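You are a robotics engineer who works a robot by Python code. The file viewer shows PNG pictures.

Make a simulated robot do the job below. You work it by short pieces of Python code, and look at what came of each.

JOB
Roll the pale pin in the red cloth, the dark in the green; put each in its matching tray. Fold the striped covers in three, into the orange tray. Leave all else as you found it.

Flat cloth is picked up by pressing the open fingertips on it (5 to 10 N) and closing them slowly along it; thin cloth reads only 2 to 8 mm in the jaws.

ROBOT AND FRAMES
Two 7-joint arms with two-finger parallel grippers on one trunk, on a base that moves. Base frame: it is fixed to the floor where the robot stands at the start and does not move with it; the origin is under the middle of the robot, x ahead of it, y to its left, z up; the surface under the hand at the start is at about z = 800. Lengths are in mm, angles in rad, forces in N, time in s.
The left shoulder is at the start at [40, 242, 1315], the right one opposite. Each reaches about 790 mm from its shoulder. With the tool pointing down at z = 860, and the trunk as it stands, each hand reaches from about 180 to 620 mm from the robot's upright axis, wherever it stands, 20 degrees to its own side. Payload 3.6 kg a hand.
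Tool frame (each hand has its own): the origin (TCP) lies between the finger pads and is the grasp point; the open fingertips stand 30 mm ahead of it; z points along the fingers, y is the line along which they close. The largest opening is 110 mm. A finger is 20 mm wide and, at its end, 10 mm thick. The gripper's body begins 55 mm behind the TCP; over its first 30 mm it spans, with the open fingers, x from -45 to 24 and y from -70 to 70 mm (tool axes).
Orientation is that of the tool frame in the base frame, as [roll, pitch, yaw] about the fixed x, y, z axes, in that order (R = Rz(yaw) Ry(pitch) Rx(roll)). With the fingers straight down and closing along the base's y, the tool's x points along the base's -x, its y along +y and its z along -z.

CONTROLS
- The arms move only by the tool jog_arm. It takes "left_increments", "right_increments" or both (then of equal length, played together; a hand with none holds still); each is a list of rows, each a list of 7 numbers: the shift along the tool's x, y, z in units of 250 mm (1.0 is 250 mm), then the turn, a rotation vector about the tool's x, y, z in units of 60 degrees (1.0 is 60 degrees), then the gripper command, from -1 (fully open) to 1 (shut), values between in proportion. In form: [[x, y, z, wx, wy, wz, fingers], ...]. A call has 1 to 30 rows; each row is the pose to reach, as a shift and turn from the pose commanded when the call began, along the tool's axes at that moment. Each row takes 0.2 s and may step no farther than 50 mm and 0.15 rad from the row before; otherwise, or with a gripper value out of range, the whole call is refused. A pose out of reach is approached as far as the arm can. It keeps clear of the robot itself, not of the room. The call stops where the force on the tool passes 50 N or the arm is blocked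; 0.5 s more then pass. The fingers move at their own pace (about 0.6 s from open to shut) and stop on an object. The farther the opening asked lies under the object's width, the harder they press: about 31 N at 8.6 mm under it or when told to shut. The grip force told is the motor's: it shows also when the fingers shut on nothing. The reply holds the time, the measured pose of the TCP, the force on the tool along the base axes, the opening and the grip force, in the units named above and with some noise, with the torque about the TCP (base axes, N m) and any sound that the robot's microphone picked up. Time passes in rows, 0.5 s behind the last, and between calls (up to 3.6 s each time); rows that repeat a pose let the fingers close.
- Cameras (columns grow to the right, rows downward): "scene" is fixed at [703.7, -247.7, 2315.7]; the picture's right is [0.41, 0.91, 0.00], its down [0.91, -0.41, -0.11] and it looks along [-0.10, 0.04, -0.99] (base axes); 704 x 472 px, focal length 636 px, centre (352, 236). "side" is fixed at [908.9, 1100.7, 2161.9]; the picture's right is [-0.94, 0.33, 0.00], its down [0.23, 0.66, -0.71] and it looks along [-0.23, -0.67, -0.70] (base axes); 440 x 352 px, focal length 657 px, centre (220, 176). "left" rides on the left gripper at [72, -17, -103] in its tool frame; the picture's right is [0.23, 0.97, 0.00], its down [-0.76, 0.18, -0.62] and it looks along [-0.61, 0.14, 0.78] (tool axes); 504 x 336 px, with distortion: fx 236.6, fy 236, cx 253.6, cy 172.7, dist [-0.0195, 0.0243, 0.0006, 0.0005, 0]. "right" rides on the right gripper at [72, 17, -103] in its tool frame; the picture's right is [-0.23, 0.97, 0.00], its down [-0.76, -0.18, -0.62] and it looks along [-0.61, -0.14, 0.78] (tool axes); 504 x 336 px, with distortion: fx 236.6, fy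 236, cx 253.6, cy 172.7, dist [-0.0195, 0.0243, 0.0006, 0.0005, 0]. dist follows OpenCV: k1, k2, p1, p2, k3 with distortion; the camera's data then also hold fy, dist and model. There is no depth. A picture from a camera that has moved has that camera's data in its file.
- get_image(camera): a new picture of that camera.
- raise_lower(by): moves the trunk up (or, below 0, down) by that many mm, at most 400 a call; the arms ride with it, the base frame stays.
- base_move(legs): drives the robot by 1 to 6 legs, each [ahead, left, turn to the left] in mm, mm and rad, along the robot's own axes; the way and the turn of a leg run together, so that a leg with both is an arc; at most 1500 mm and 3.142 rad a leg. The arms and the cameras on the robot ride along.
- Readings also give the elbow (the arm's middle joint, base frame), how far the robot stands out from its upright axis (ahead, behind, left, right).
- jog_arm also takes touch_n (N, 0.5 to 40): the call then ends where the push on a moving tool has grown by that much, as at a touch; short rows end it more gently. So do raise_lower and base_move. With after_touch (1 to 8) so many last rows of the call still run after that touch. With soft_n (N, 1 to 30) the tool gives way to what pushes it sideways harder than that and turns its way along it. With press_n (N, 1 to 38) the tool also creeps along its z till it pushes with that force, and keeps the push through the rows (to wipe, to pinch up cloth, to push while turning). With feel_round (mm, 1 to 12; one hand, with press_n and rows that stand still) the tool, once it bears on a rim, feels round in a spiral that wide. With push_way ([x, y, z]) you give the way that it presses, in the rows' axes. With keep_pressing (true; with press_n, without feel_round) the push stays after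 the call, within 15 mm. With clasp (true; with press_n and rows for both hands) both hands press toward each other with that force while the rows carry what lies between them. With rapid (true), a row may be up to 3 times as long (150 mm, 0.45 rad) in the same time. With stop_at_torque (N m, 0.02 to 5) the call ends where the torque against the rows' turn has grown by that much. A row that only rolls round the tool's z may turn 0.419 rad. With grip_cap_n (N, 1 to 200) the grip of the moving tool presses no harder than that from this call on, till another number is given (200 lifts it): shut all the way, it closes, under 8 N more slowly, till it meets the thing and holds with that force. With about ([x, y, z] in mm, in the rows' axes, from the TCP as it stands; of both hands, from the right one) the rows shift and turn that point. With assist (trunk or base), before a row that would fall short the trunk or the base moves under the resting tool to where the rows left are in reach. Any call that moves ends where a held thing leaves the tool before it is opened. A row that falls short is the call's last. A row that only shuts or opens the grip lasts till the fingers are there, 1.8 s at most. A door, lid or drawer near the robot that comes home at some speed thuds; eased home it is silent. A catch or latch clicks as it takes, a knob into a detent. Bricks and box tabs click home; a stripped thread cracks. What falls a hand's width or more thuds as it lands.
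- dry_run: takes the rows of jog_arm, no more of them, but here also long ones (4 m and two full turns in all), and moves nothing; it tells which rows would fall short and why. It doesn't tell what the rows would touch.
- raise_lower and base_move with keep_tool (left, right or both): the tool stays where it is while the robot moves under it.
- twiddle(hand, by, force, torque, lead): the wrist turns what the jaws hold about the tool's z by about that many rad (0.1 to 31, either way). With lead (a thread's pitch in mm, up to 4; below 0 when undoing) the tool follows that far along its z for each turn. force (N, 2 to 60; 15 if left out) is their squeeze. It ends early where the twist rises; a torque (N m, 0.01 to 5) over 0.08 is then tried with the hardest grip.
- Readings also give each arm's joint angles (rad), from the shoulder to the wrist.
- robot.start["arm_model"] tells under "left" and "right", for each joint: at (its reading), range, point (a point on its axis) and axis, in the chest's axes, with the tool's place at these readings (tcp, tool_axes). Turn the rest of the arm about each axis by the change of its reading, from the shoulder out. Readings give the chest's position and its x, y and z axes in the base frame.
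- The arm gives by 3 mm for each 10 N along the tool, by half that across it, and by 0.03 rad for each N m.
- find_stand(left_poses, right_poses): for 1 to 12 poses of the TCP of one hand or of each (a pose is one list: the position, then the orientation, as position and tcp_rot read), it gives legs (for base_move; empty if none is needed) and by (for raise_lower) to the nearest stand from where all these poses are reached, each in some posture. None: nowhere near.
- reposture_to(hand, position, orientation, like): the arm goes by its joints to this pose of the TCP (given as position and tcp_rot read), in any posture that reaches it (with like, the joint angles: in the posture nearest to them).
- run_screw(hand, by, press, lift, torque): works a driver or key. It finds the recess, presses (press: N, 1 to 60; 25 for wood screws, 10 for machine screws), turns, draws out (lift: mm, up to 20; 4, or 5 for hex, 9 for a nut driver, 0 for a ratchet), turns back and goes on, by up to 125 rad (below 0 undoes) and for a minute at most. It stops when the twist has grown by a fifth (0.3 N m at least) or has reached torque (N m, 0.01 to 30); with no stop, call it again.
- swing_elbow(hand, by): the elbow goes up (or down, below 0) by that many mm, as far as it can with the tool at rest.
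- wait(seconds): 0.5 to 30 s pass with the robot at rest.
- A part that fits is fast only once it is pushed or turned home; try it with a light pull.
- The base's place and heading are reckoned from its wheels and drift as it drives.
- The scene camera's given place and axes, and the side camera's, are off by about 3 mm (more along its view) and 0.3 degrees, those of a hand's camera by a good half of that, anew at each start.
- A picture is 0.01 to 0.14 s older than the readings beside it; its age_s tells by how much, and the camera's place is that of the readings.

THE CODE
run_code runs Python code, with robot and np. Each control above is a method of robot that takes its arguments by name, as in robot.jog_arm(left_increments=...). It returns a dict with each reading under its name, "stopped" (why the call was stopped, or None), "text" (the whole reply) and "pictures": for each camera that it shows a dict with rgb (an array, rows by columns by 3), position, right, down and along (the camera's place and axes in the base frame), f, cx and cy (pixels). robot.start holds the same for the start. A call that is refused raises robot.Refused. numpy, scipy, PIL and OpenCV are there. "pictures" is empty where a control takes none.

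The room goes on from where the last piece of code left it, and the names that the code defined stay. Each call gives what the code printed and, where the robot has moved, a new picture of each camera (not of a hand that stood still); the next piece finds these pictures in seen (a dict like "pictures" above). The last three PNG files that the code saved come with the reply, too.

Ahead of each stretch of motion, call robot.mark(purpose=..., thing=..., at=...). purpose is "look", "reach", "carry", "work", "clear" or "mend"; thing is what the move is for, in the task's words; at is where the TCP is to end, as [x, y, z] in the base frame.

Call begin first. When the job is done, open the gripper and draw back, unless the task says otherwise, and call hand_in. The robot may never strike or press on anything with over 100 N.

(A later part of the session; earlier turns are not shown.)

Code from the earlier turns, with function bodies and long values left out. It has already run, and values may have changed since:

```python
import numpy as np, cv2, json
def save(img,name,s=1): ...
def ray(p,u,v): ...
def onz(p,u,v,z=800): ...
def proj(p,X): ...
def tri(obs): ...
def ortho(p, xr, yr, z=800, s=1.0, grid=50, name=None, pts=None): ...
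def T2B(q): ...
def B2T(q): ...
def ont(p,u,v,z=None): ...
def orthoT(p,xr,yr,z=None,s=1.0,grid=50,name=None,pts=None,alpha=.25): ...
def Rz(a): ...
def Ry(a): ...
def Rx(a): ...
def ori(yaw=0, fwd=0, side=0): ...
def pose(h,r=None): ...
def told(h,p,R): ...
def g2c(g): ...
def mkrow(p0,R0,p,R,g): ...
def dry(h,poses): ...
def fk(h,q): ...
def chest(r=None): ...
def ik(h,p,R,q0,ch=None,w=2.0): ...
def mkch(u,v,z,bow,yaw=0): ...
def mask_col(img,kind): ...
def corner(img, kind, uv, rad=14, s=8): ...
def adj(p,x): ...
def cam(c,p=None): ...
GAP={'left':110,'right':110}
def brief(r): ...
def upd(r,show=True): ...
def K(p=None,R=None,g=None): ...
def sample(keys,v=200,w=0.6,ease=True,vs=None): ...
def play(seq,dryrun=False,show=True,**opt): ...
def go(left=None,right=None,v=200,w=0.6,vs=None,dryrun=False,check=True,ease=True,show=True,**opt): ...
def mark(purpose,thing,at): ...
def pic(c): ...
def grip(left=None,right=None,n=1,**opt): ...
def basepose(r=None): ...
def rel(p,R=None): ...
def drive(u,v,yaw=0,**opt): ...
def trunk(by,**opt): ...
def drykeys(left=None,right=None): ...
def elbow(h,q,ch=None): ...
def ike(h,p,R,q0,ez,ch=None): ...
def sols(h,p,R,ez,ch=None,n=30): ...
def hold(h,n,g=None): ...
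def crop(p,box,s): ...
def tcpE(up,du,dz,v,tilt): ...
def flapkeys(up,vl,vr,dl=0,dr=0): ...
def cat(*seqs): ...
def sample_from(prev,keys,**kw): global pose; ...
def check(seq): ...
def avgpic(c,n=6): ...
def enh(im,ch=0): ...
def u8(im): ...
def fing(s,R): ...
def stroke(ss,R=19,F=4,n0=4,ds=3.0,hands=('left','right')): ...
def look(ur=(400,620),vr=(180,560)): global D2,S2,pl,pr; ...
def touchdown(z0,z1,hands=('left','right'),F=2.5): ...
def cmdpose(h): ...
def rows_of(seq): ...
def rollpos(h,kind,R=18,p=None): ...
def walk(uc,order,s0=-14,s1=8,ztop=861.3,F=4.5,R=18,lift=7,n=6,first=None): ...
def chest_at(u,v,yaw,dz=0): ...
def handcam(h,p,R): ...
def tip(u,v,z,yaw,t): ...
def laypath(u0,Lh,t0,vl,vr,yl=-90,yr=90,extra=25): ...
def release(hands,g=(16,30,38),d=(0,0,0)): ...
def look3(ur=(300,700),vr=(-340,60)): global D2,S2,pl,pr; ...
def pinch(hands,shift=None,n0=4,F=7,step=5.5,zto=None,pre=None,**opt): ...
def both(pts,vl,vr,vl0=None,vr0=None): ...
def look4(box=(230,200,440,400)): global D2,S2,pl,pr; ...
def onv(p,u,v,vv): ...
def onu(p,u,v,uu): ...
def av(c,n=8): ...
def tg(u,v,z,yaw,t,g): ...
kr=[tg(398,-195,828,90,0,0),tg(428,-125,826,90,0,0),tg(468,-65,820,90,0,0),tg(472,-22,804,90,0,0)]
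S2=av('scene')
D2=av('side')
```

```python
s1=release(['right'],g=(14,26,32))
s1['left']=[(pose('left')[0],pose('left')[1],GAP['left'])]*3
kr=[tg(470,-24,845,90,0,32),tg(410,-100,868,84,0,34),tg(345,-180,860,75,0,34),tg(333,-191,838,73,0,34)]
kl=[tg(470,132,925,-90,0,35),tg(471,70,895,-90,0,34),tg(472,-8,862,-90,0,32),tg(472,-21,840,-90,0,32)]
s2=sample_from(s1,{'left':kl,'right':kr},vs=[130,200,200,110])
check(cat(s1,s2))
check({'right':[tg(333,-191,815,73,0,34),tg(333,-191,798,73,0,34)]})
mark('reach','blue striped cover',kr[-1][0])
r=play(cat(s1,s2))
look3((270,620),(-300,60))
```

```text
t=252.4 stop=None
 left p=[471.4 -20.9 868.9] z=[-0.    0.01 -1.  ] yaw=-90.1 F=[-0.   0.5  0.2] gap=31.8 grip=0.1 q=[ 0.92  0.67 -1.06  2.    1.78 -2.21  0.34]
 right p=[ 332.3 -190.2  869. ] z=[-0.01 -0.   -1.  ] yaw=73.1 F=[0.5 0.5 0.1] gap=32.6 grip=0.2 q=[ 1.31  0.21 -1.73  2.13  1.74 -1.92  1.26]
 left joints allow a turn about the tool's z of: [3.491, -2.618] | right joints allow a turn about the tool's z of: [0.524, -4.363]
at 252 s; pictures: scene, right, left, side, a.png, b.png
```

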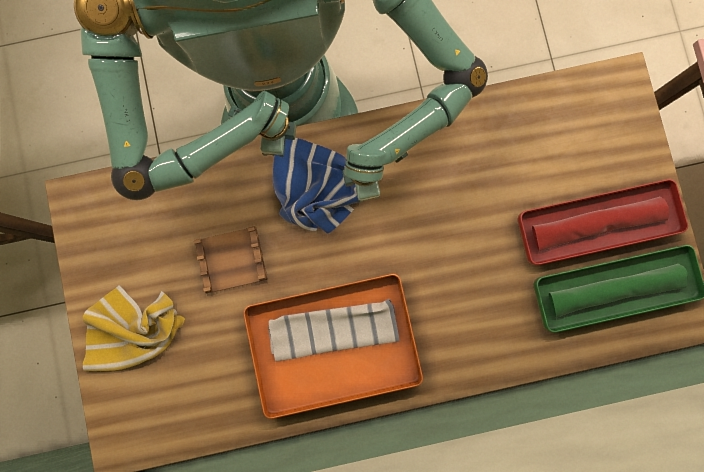

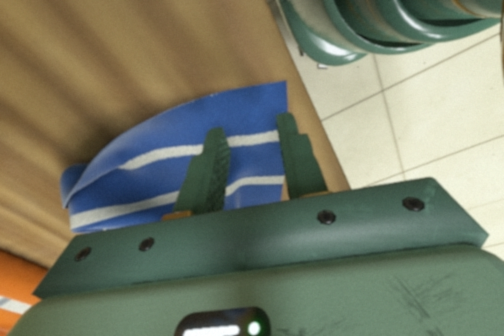

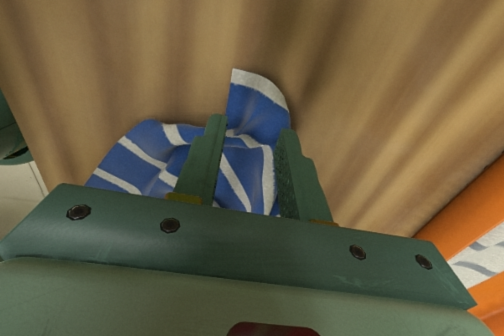

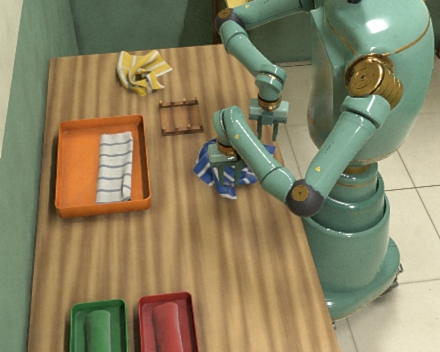

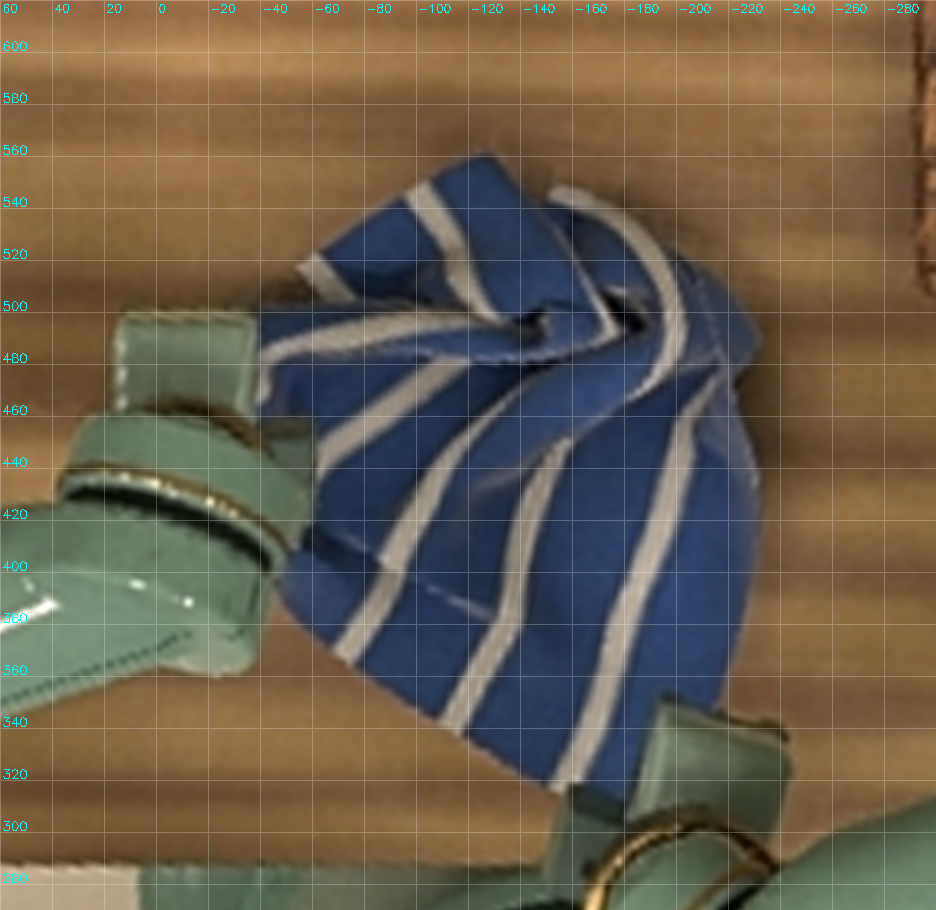

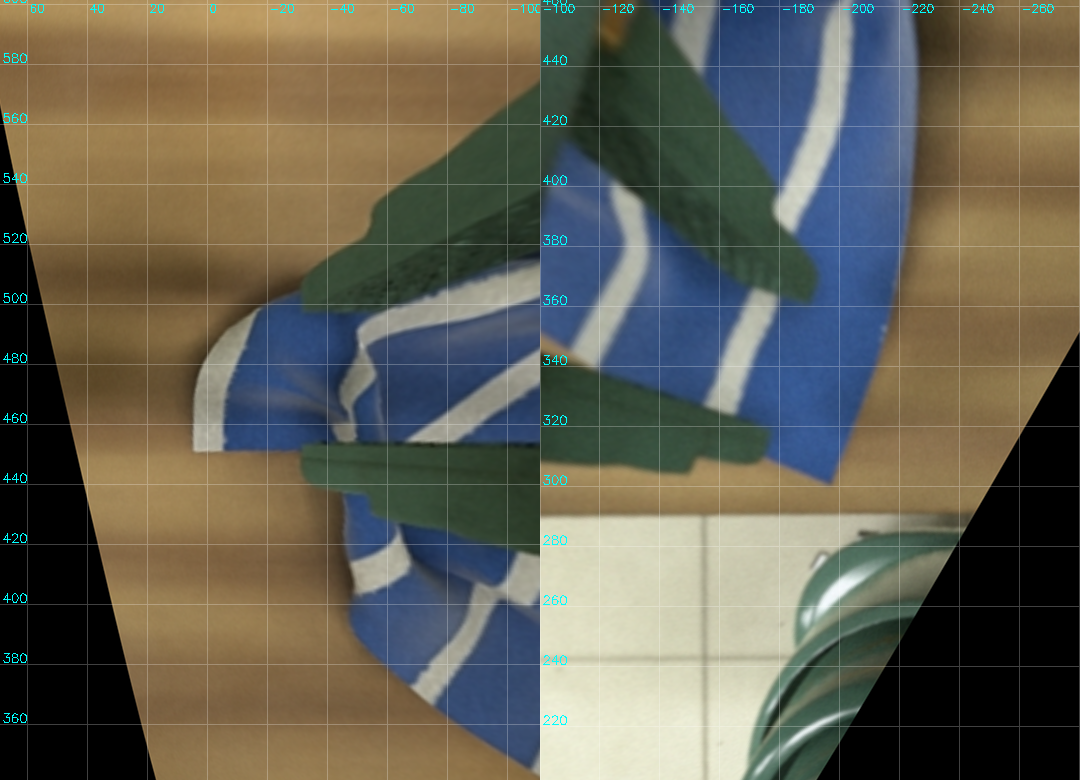

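```python
pl=av('left');pr=av('right')
save(crop(pl,(150,50,350,220),5.5),'a.png')
D2=av('side');save(crop(D2,(185,130,285,210),10),'b.png')
```

```text
at 252 s; pictures: a.png, b.png
```

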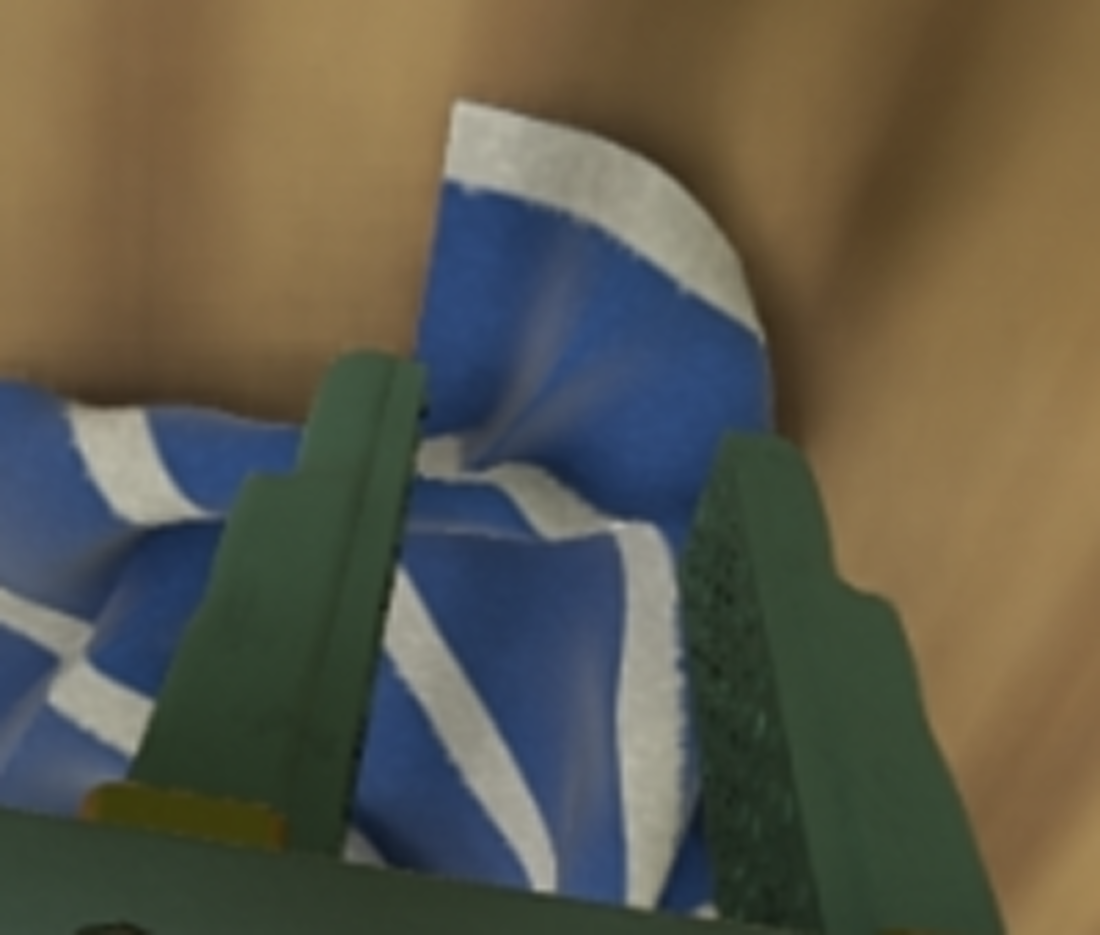

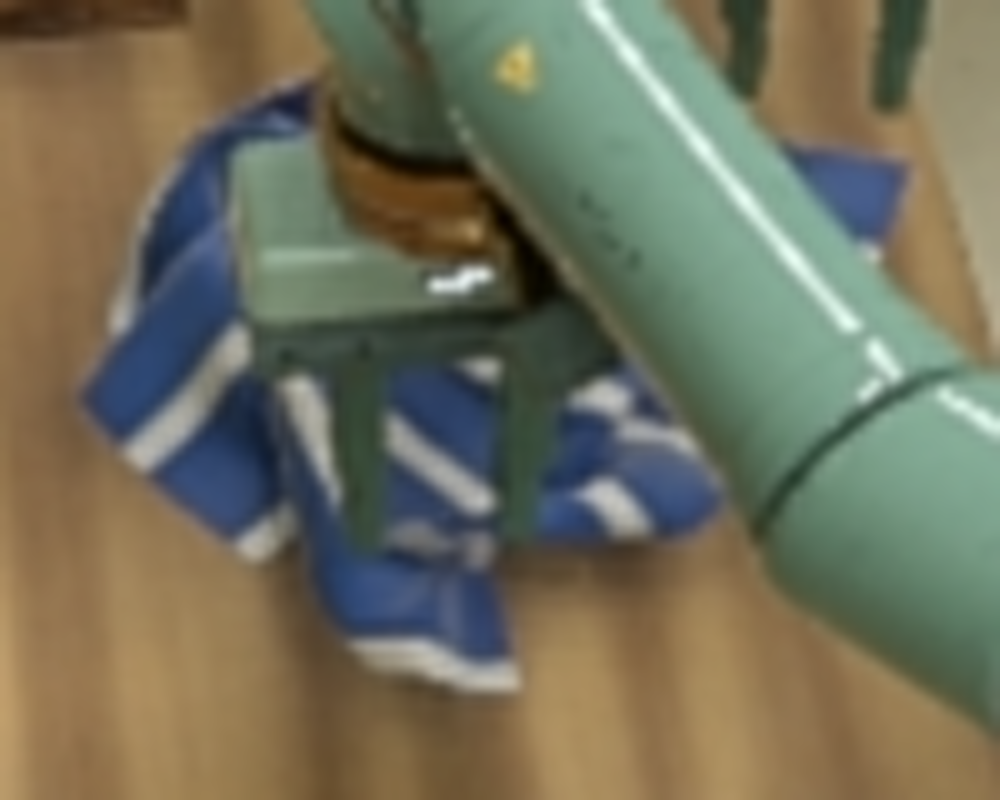

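```python
mark('reach','blue striped cover',[336,-187.5,829])
s=sample({'left':[K([474.5,-23,838],ori(-90,0),31)],'right':[K([336,-187.5,838],ori(70,0),34)]},v=110,ease=False)
r=play(s,show=False)
r=pinch(['left','right'],shift={'left':(-2,0,0),'right':(2,-1,0)},n0=4,F=7.5,zto=832,pre={'left':(474.5,-23),'right':(336,-187.5)})
pl=av('left');pr=av('right');save(np.hstack([crop(pl,(150,50,350,220),4.5),crop(pr,(150,50,350,220),4.5)]),'a.png')
```

```text
t=261.3 stop=None
 left p=[472.1 -23.9 827.6] z=[ 0.01 -0.   -1.  ] yaw=-90.0 F=[1.4 0.6 9. ] gap=2.6 grip=30.9 q=[ 0.8   0.63 -1.03  1.92  1.61 -2.12  0.22]
 right p=[ 337.8 -188.7  829.1] z=[ 0.01 -0.   -1.  ] yaw=69.9 F=[-0.7 -0.   8.8] gap=2.6 grip=15.5 q=[ 1.22  0.22 -1.77  2.04  1.6  -1.87  1.23]
 left joints allow a turn about the tool's z of: [3.142, -2.793] | right joints allow a turn about the tool's z of: [1.745, -4.189]
at 261 s; pictures: scene, right, left, side, a.png
```

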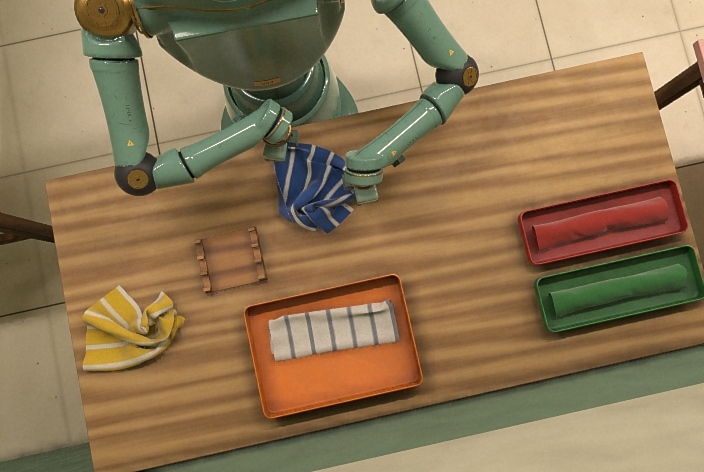

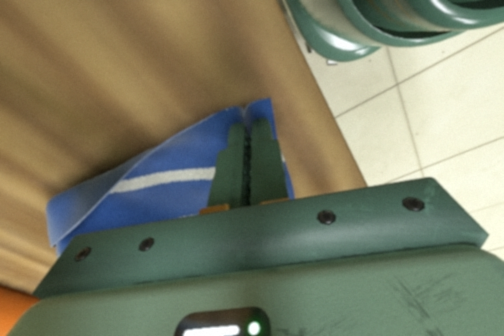

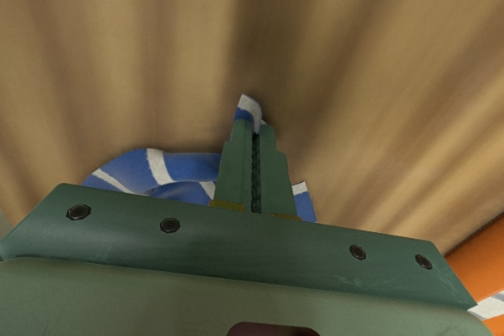

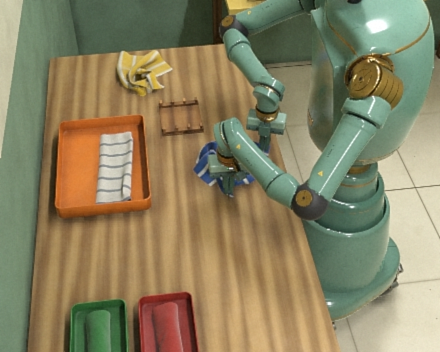

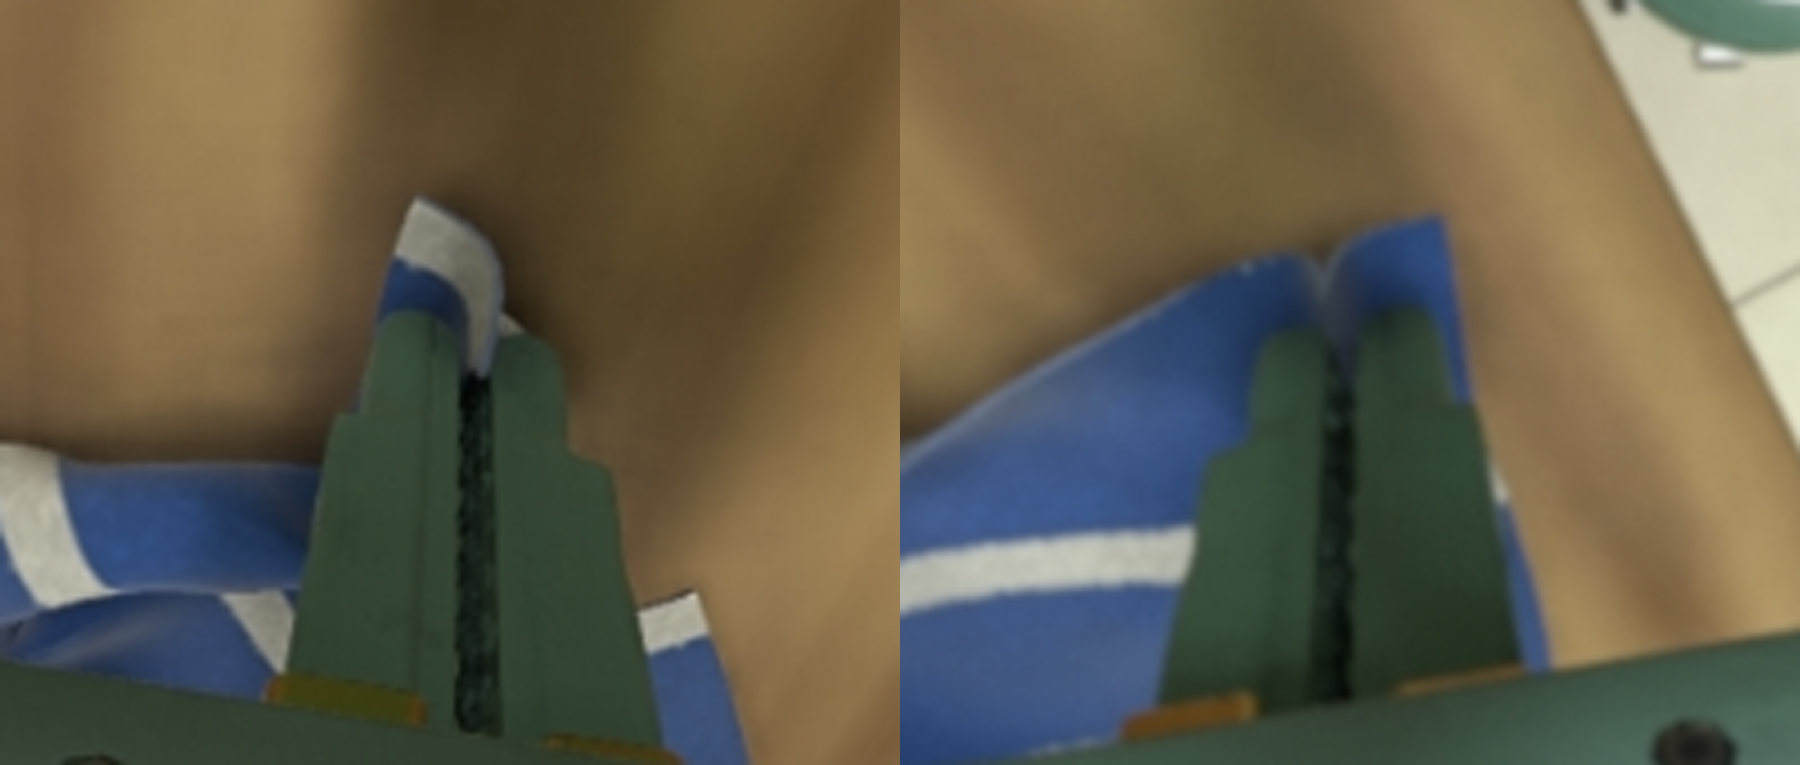

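```python
kl=[tg(472,-22,865,-92,0,0),tg(488,-11,975,-91,8,0),tg(555,-8,1060,-90,20,0),tg(628,-8,1075,-90,28,0)]
kr=[tg(362,-203,865,73,0,0),tg(460,-247,975,87,8,0),tg(555,-250,1060,90,20,0),tg(628,-250,1075,90,28,0)]
mark('work','blue striped cover',kr[-1][0])
r=go(left=kl,right=kr,vs=[140,200,200,140])
S2=av('scene');D2=av('side');pl=av('left');pr=av('right')
save(np.hstack([crop(S2,(210,130,450,350),4),crop(D2,(90,40,290,260),4)]),'a.png')
```

```text
t=264.4 stop=None
 left p=[ 616.    -8.3 1100.2] z=[ 0.46 -0.   -0.89] yaw=-90.4 F=[-0.  1.  1.] gap=2.2 grip=31.1 q=[ 1.36  0.58 -0.86  1.84  1.86 -2.41  0.28]
 right p=[ 614.6 -250.4 1100.8] z=[ 0.47 -0.   -0.88] yaw=89.9 F=[ 0.3  0.6 -0.1] gap=2.6 grip=16.0 q=[ 1.67  0.34 -1.29  1.68  1.8  -2.09  0.35]
 left joints allow a turn about the tool's z of: [3.491, -2.793] | right joints allow a turn about the tool's z of: [2.793, -3.491]
at 268 s; pictures: scene, right, left, side, a.png
```

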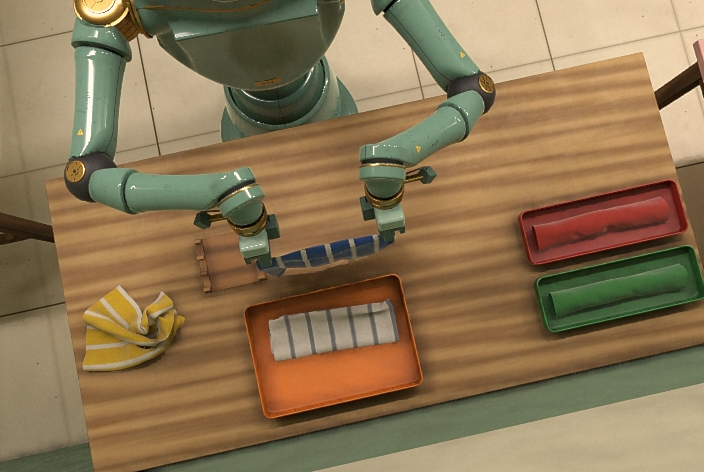

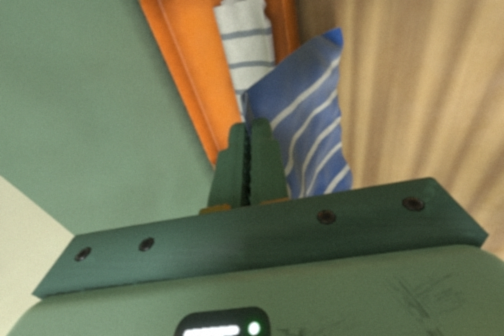

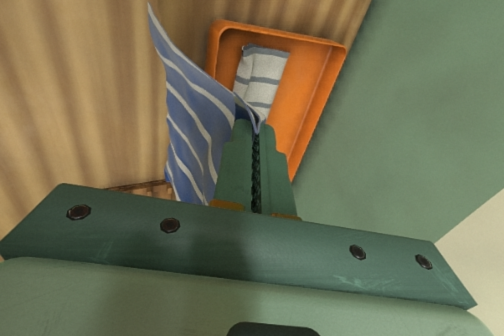

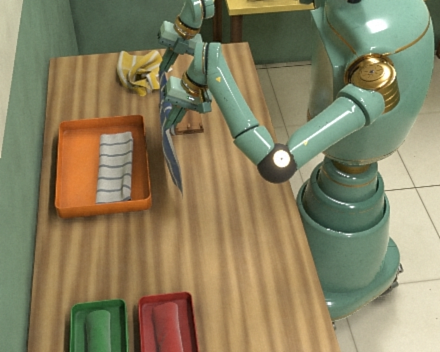

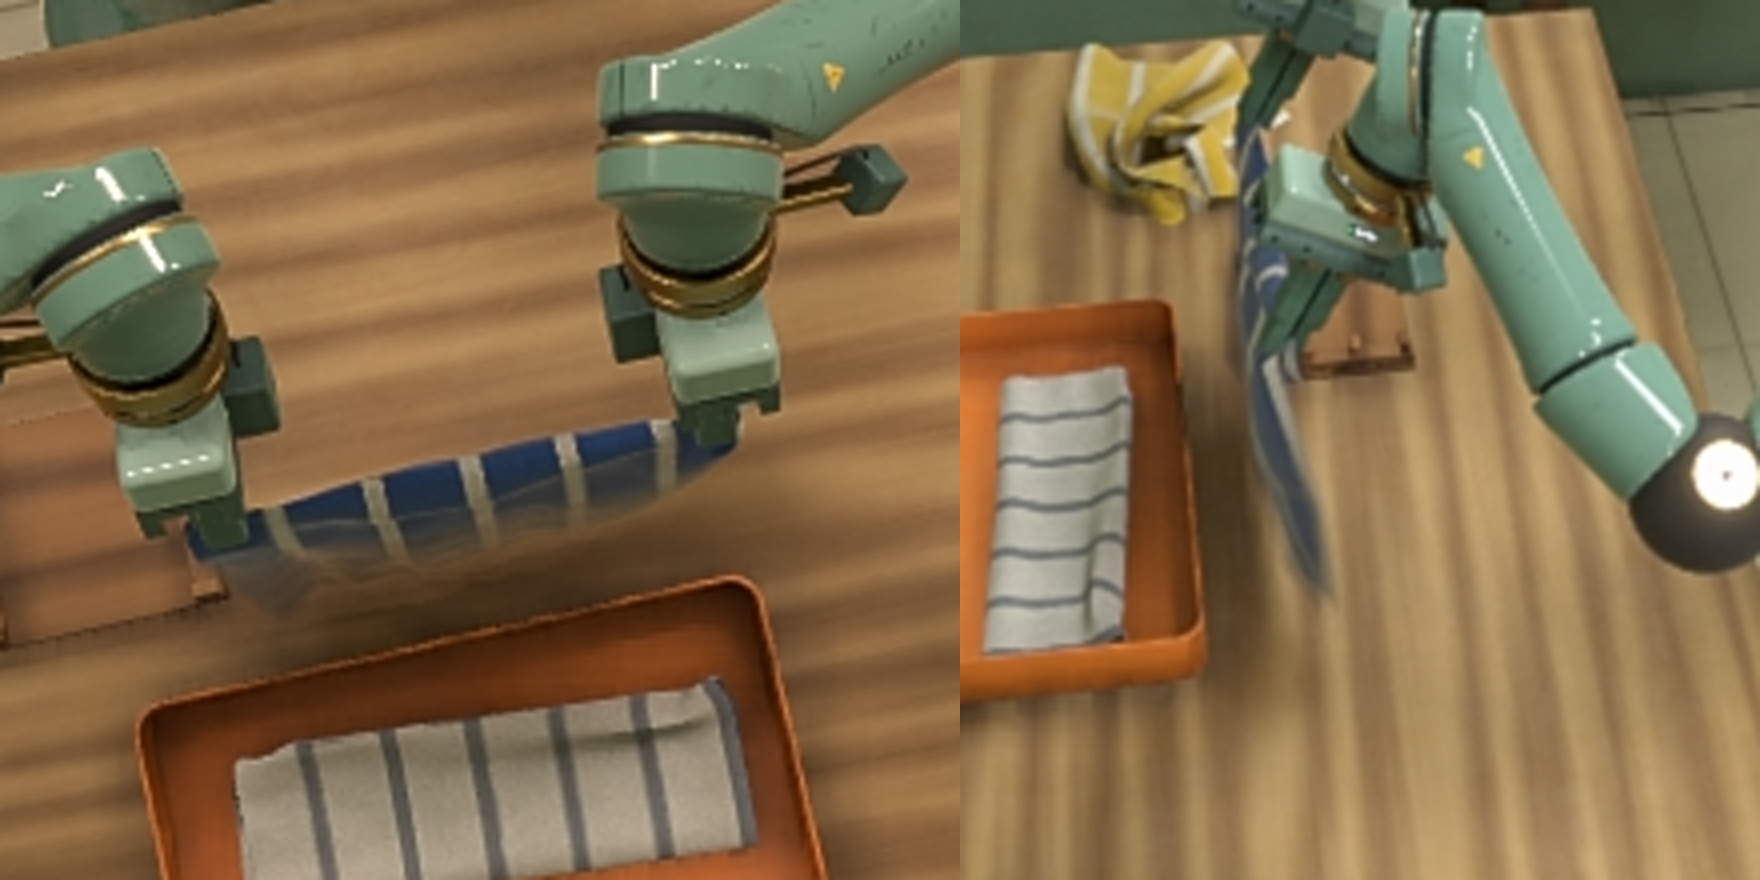

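```python
S2=pic('scene');D2=pic('side');pl=pic('left');pr=pic('right')
save(np.hstack([crop(S2,(230,190,430,310),5),crop(D2,(130,80,230,200),5)]),'a.png')
save(np.hstack([crop(pl,(100,0,320,220),4),crop(pr,(180,0,400,220),4)]),'b.png')
```

```text
at 269 s; pictures: a.png, b.png
```

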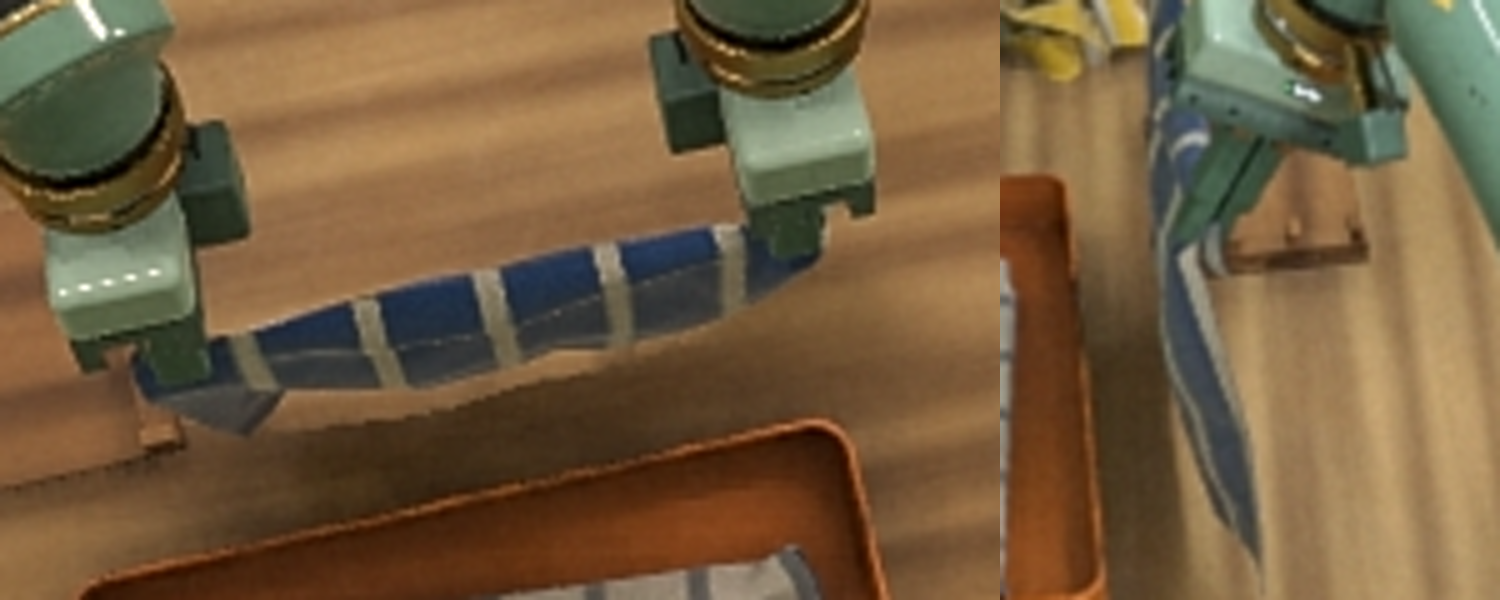

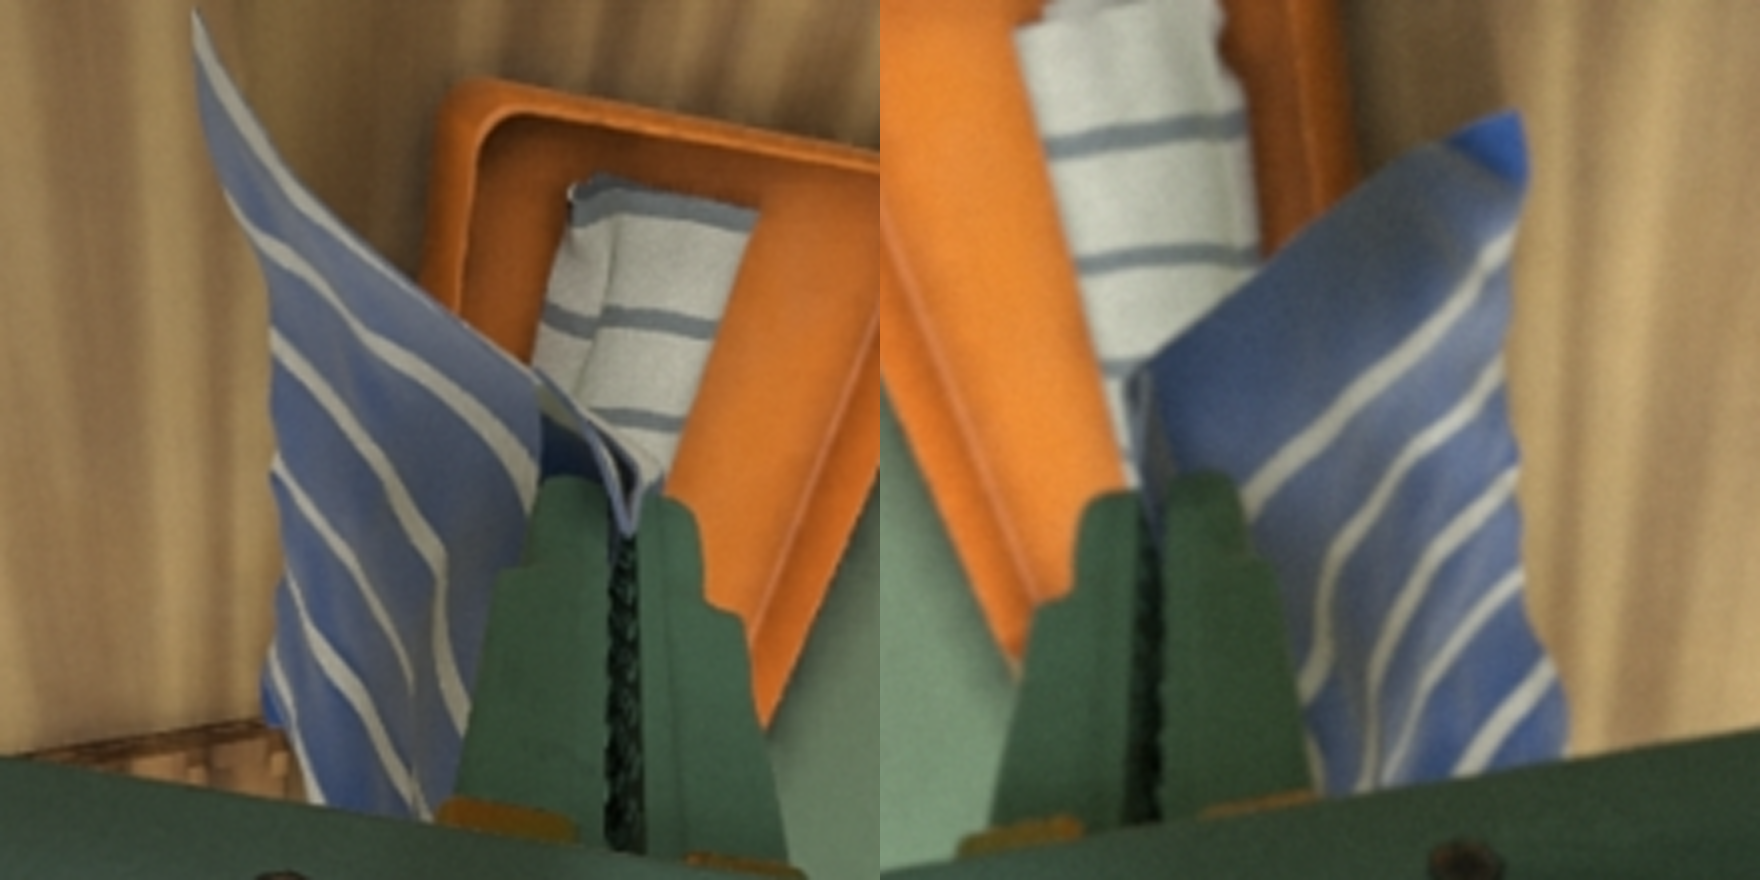

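```python
def T3(*o):
    X,e=tri(o);return np.round(B2T(X),1),e
print(T3((pl,148.75,2),(D2,182.4,198)))
print('fold on side edge',T3((pr,320,36),(S2,279.2,276.8)))
print('tip',T3((pr,339.5,27.5),(pl,100+268/4,722/4)))
print('fold on bottom edge',T3((pr,342,47),(pl,100+262/4,685/4)))
print(np.round(onv(pr,339.5,27.5,-272),1),np.round(onv(pr,320,36,-272),1),np.round(ont(pr,342,47,815),1))
save(np.hstack([crop(pl,(150,140,200,200),14),crop(pr,(300,10,360,70),14)]),'a.png')
```

```text
(array([604.4,  23.2, 844.6]), [array([0.4, 0.2]), array([ 0.1, -0. ])])
fold on side edge (array([ 642.9, -257. ,  863. ]), [array([0.7, 0.7]), array([-0.3,  0.4])])
tip (array([ 626.4, -258.3,  835. ]), [array([ 0.6, -0.1]), array([ 0.4, -0. ])])
fold on bottom edge (array([ 623.7, -235.3,  834.3]), [array([ 0.5, -0.1]), array([ 0.3, -0. ])])
[ 610.8 -272.   909.4] [ 623.4 -272.   933.2] [ 628.4 -230.5  815. ]
at 269 s; pictures: a.png
```

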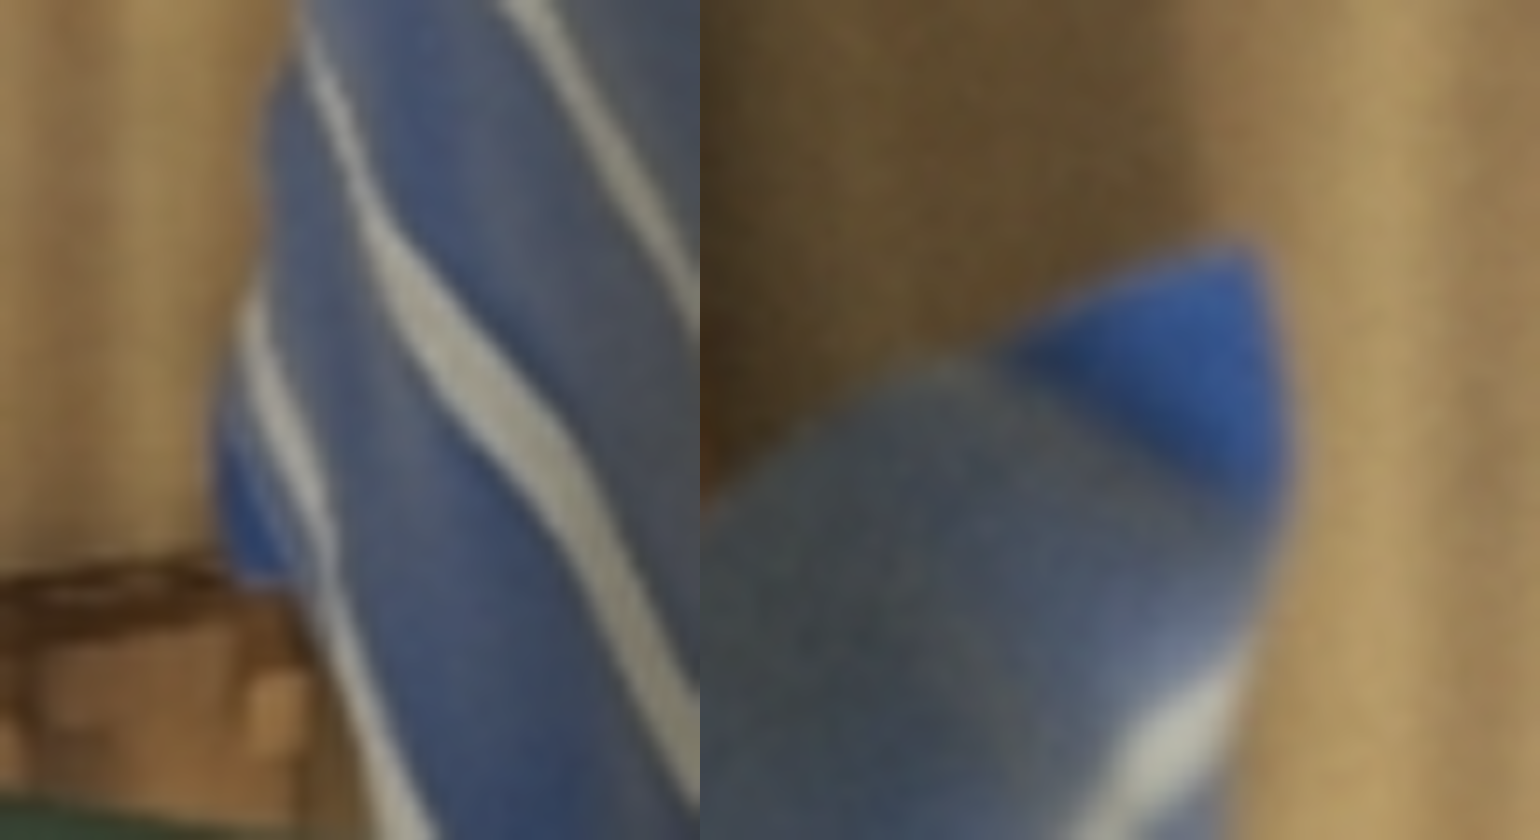

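```python
pts=[(648,1052,28),(622,1026,26),(513,922,15),(412,845,4),(386,822,0)]
kl,kr=both(pts,-8,-250)
mark('work','blue striped cover',kr[-1][0])
r=go(left=kl,right=kr,vs=[130,200,210,190,110])
look3((300,700),(-320,60))
save(np.hstack([crop(pl,(130,20,380,220),3.6),crop(pr,(130,20,380,220),3.6)]),'c.png')
```

```text
t=271.4 stop=None
 left p=[387.3  -8.9 850.5] z=[ 0.01  0.   -1.  ] yaw=-89.7 F=[-0.1  0.3  0.4] gap=2.2 grip=31.6 q=[ 0.73  0.8  -1.07  2.28  1.66 -2.18  0.48]
 right p=[ 386.2 -249.9  851.1] z=[ 0.  0. -1.] yaw=90.2 F=[0.6 0.2 0.2] gap=2.6 grip=15.8 q=[ 1.2   0.44 -1.6   2.1   1.67 -1.94  0.69]
 left joints allow a turn about the tool's z of: [3.491, -2.443] | right joints allow a turn about the tool's z of: [2.269, -3.665]
at 271 s; pictures: scene, right, left, side, a.png, b.png, c.png
```

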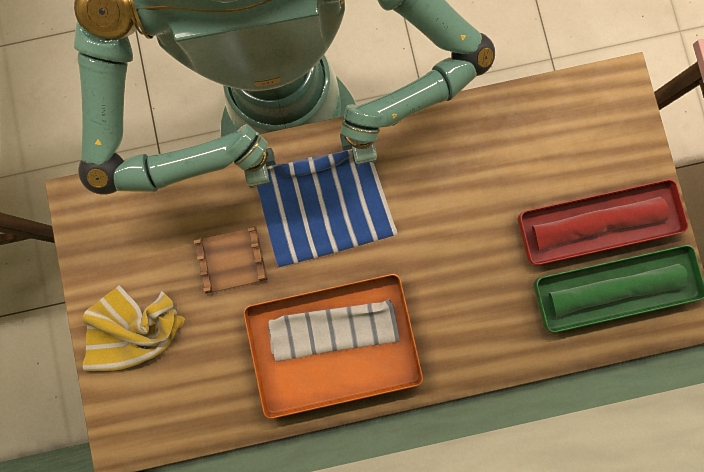

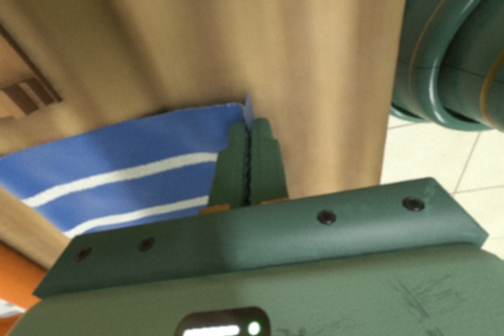

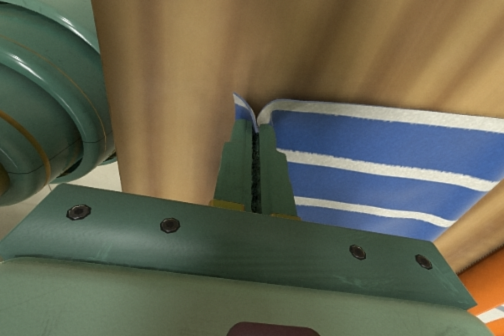

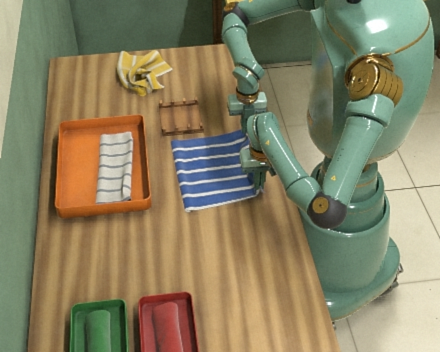

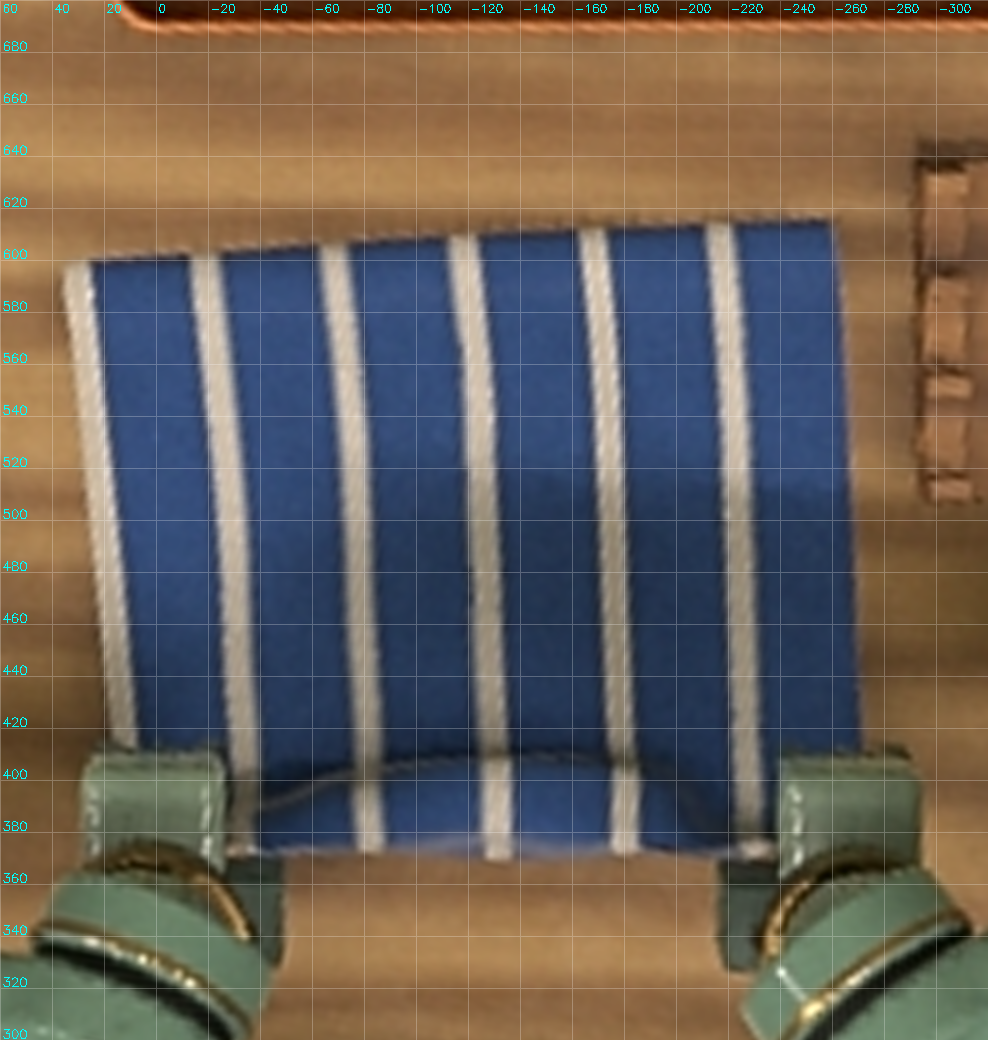

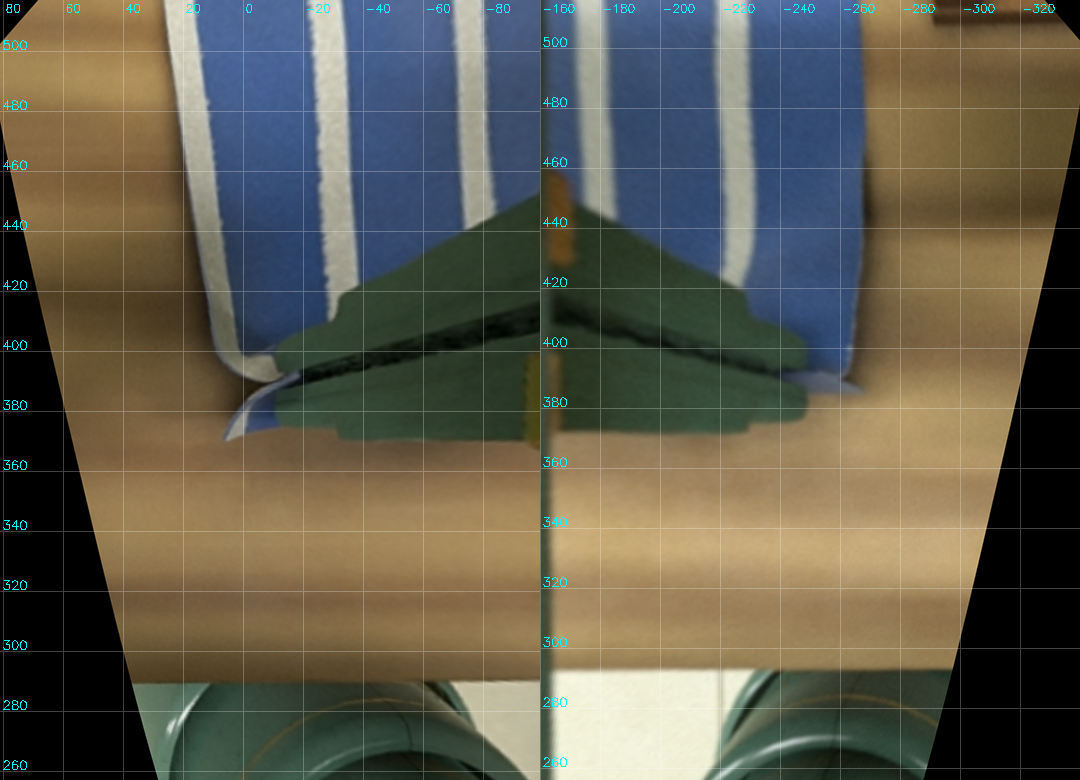

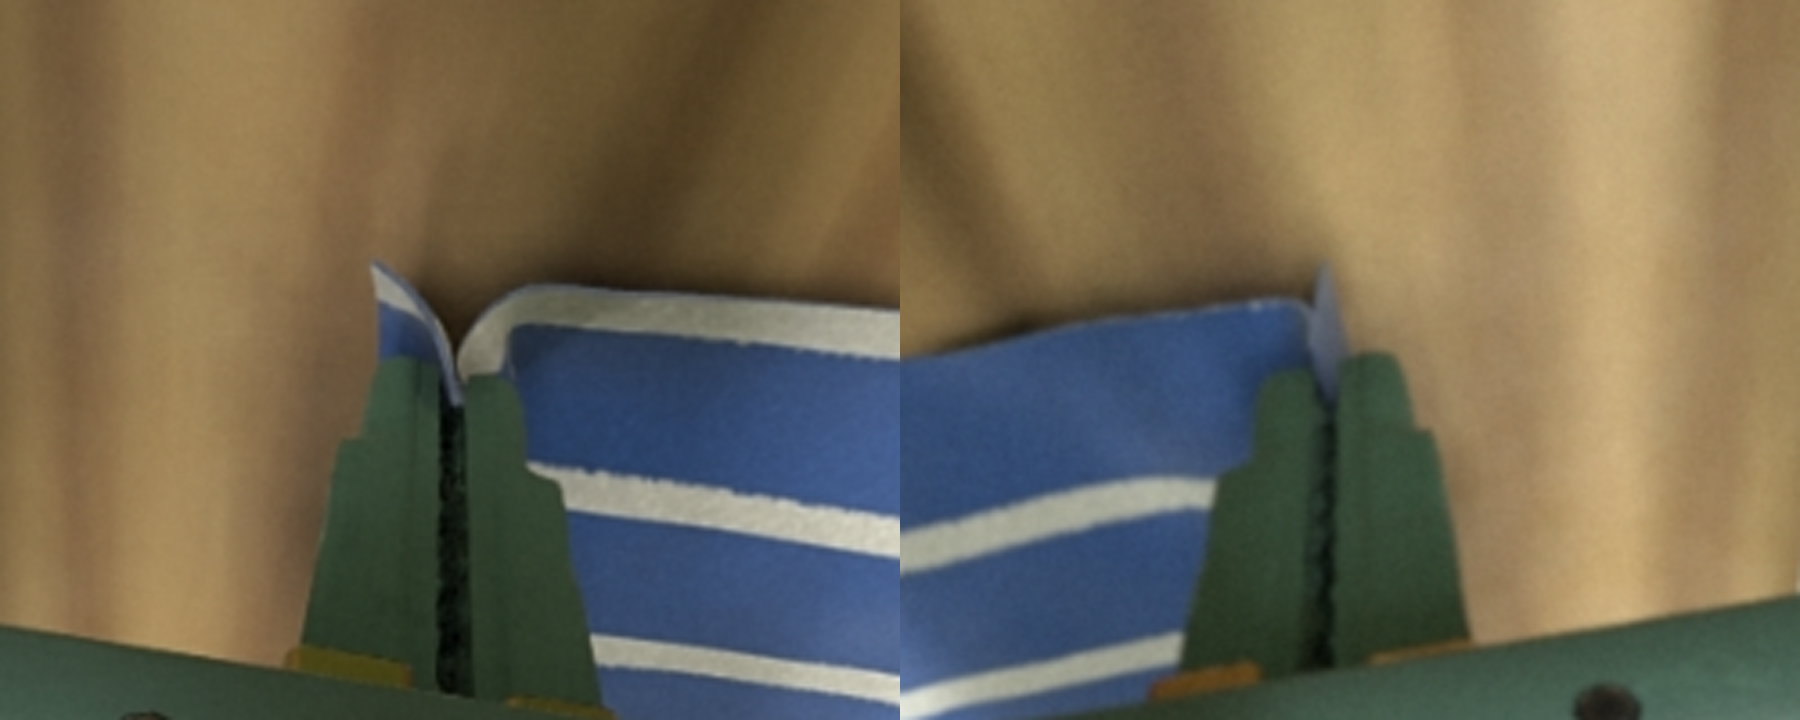

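```python
def unpinch(uL,vL,uR,vR,zl=796.8,zr=798.0,g=38,back=28,yl=-90,yr=90):
    out={}
    for h,u,v,z,y in(('left',uL,vL,zl,yl),('right',uR,vR,zr,yr)):
        L=[tg(u-5,v,z+19,y,0,0),tg(u-1,v,z+11,y,0,0),tg(u,v,z+4,y,0,0),tg(u,v,z,y,0,0)]
        for a,gg in((.15,14),(.45,22),(.75,30),(1,g),(1,g)): L.append(tg(u-back*a,v,z,y,0,gg))
        out[h]=L
    return out
s1=unpinch(395,-8,396,-250)
kl=[tg(368,-8,815,-90,0,38),tg(390,0,838,-90,0,38),tg(418,8,840,-90,0,38)]
kr=[tg(369,-250,815,90,0,38),tg(395,-250,838,90,0,38),tg(430,-248,840,90,0,38)]
s2=sample_from(s1,{'left':kl,'right':kr},v=90,ease=False)
check(cat(s1,s2))
mark('work','blue striped cover',s1['right'][-1][0])
r=play(s1)
if not r['stopped']:
    mark('reach','blue striped cover',kr[-1][0])
    r=play(s2)
look3((300,700),(-320,60))
save(np.hstack([crop(pl,(80,20,430,220),2.6),crop(pr,(74,20,424,220),2.6)]),'c.png')
```

```text
t=273.4 stop=None
 left p=[368.2  -8.3 828.6] z=[ 0.  0. -1.] yaw=-90.2 F=[1.2 0.7 4.6] gap=38.5 grip=0.3 q=[ 0.63  0.8  -1.07  2.29  1.56 -2.16  0.44]
 right p=[ 368.2 -249.9  829.1] z=[-0.  0. -1.] yaw=89.8 F=[0.7 0.7 1.5] gap=37.7 grip=0.1 q=[ 1.14  0.44 -1.63  2.1   1.59 -1.92  0.7 ]
 left joints allow a turn about the tool's z of: [3.316, -2.443] | right joints allow a turn about the tool's z of: [2.269, -3.665]
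t=274.7 stop=None
 left p=[417.8   8.8 869.8] z=[-0.01 -0.   -1.  ] yaw=-89.7 F=[ 0.4  0.5 -0.1] gap=38.1 grip=0.1 q=[ 0.79  0.82 -1.01  2.22  1.78 -2.2   0.4 ]
 right p=[ 430.2 -247.9  869.3] z=[-0.01  0.   -1.  ] yaw=89.9 F=[0.5 0.5 0. ] gap=37.7 grip=0.1 q=[ 1.25  0.43 -1.52  1.98  1.77 -1.95  0.58]
 left joints allow a turn about the tool's z of: [3.665, -2.618] | right joints allow a turn about the tool's z of: [2.443, -3.665]
at 275 s; pictures: scene, right, left, side, a.png, b.png, c.png
```

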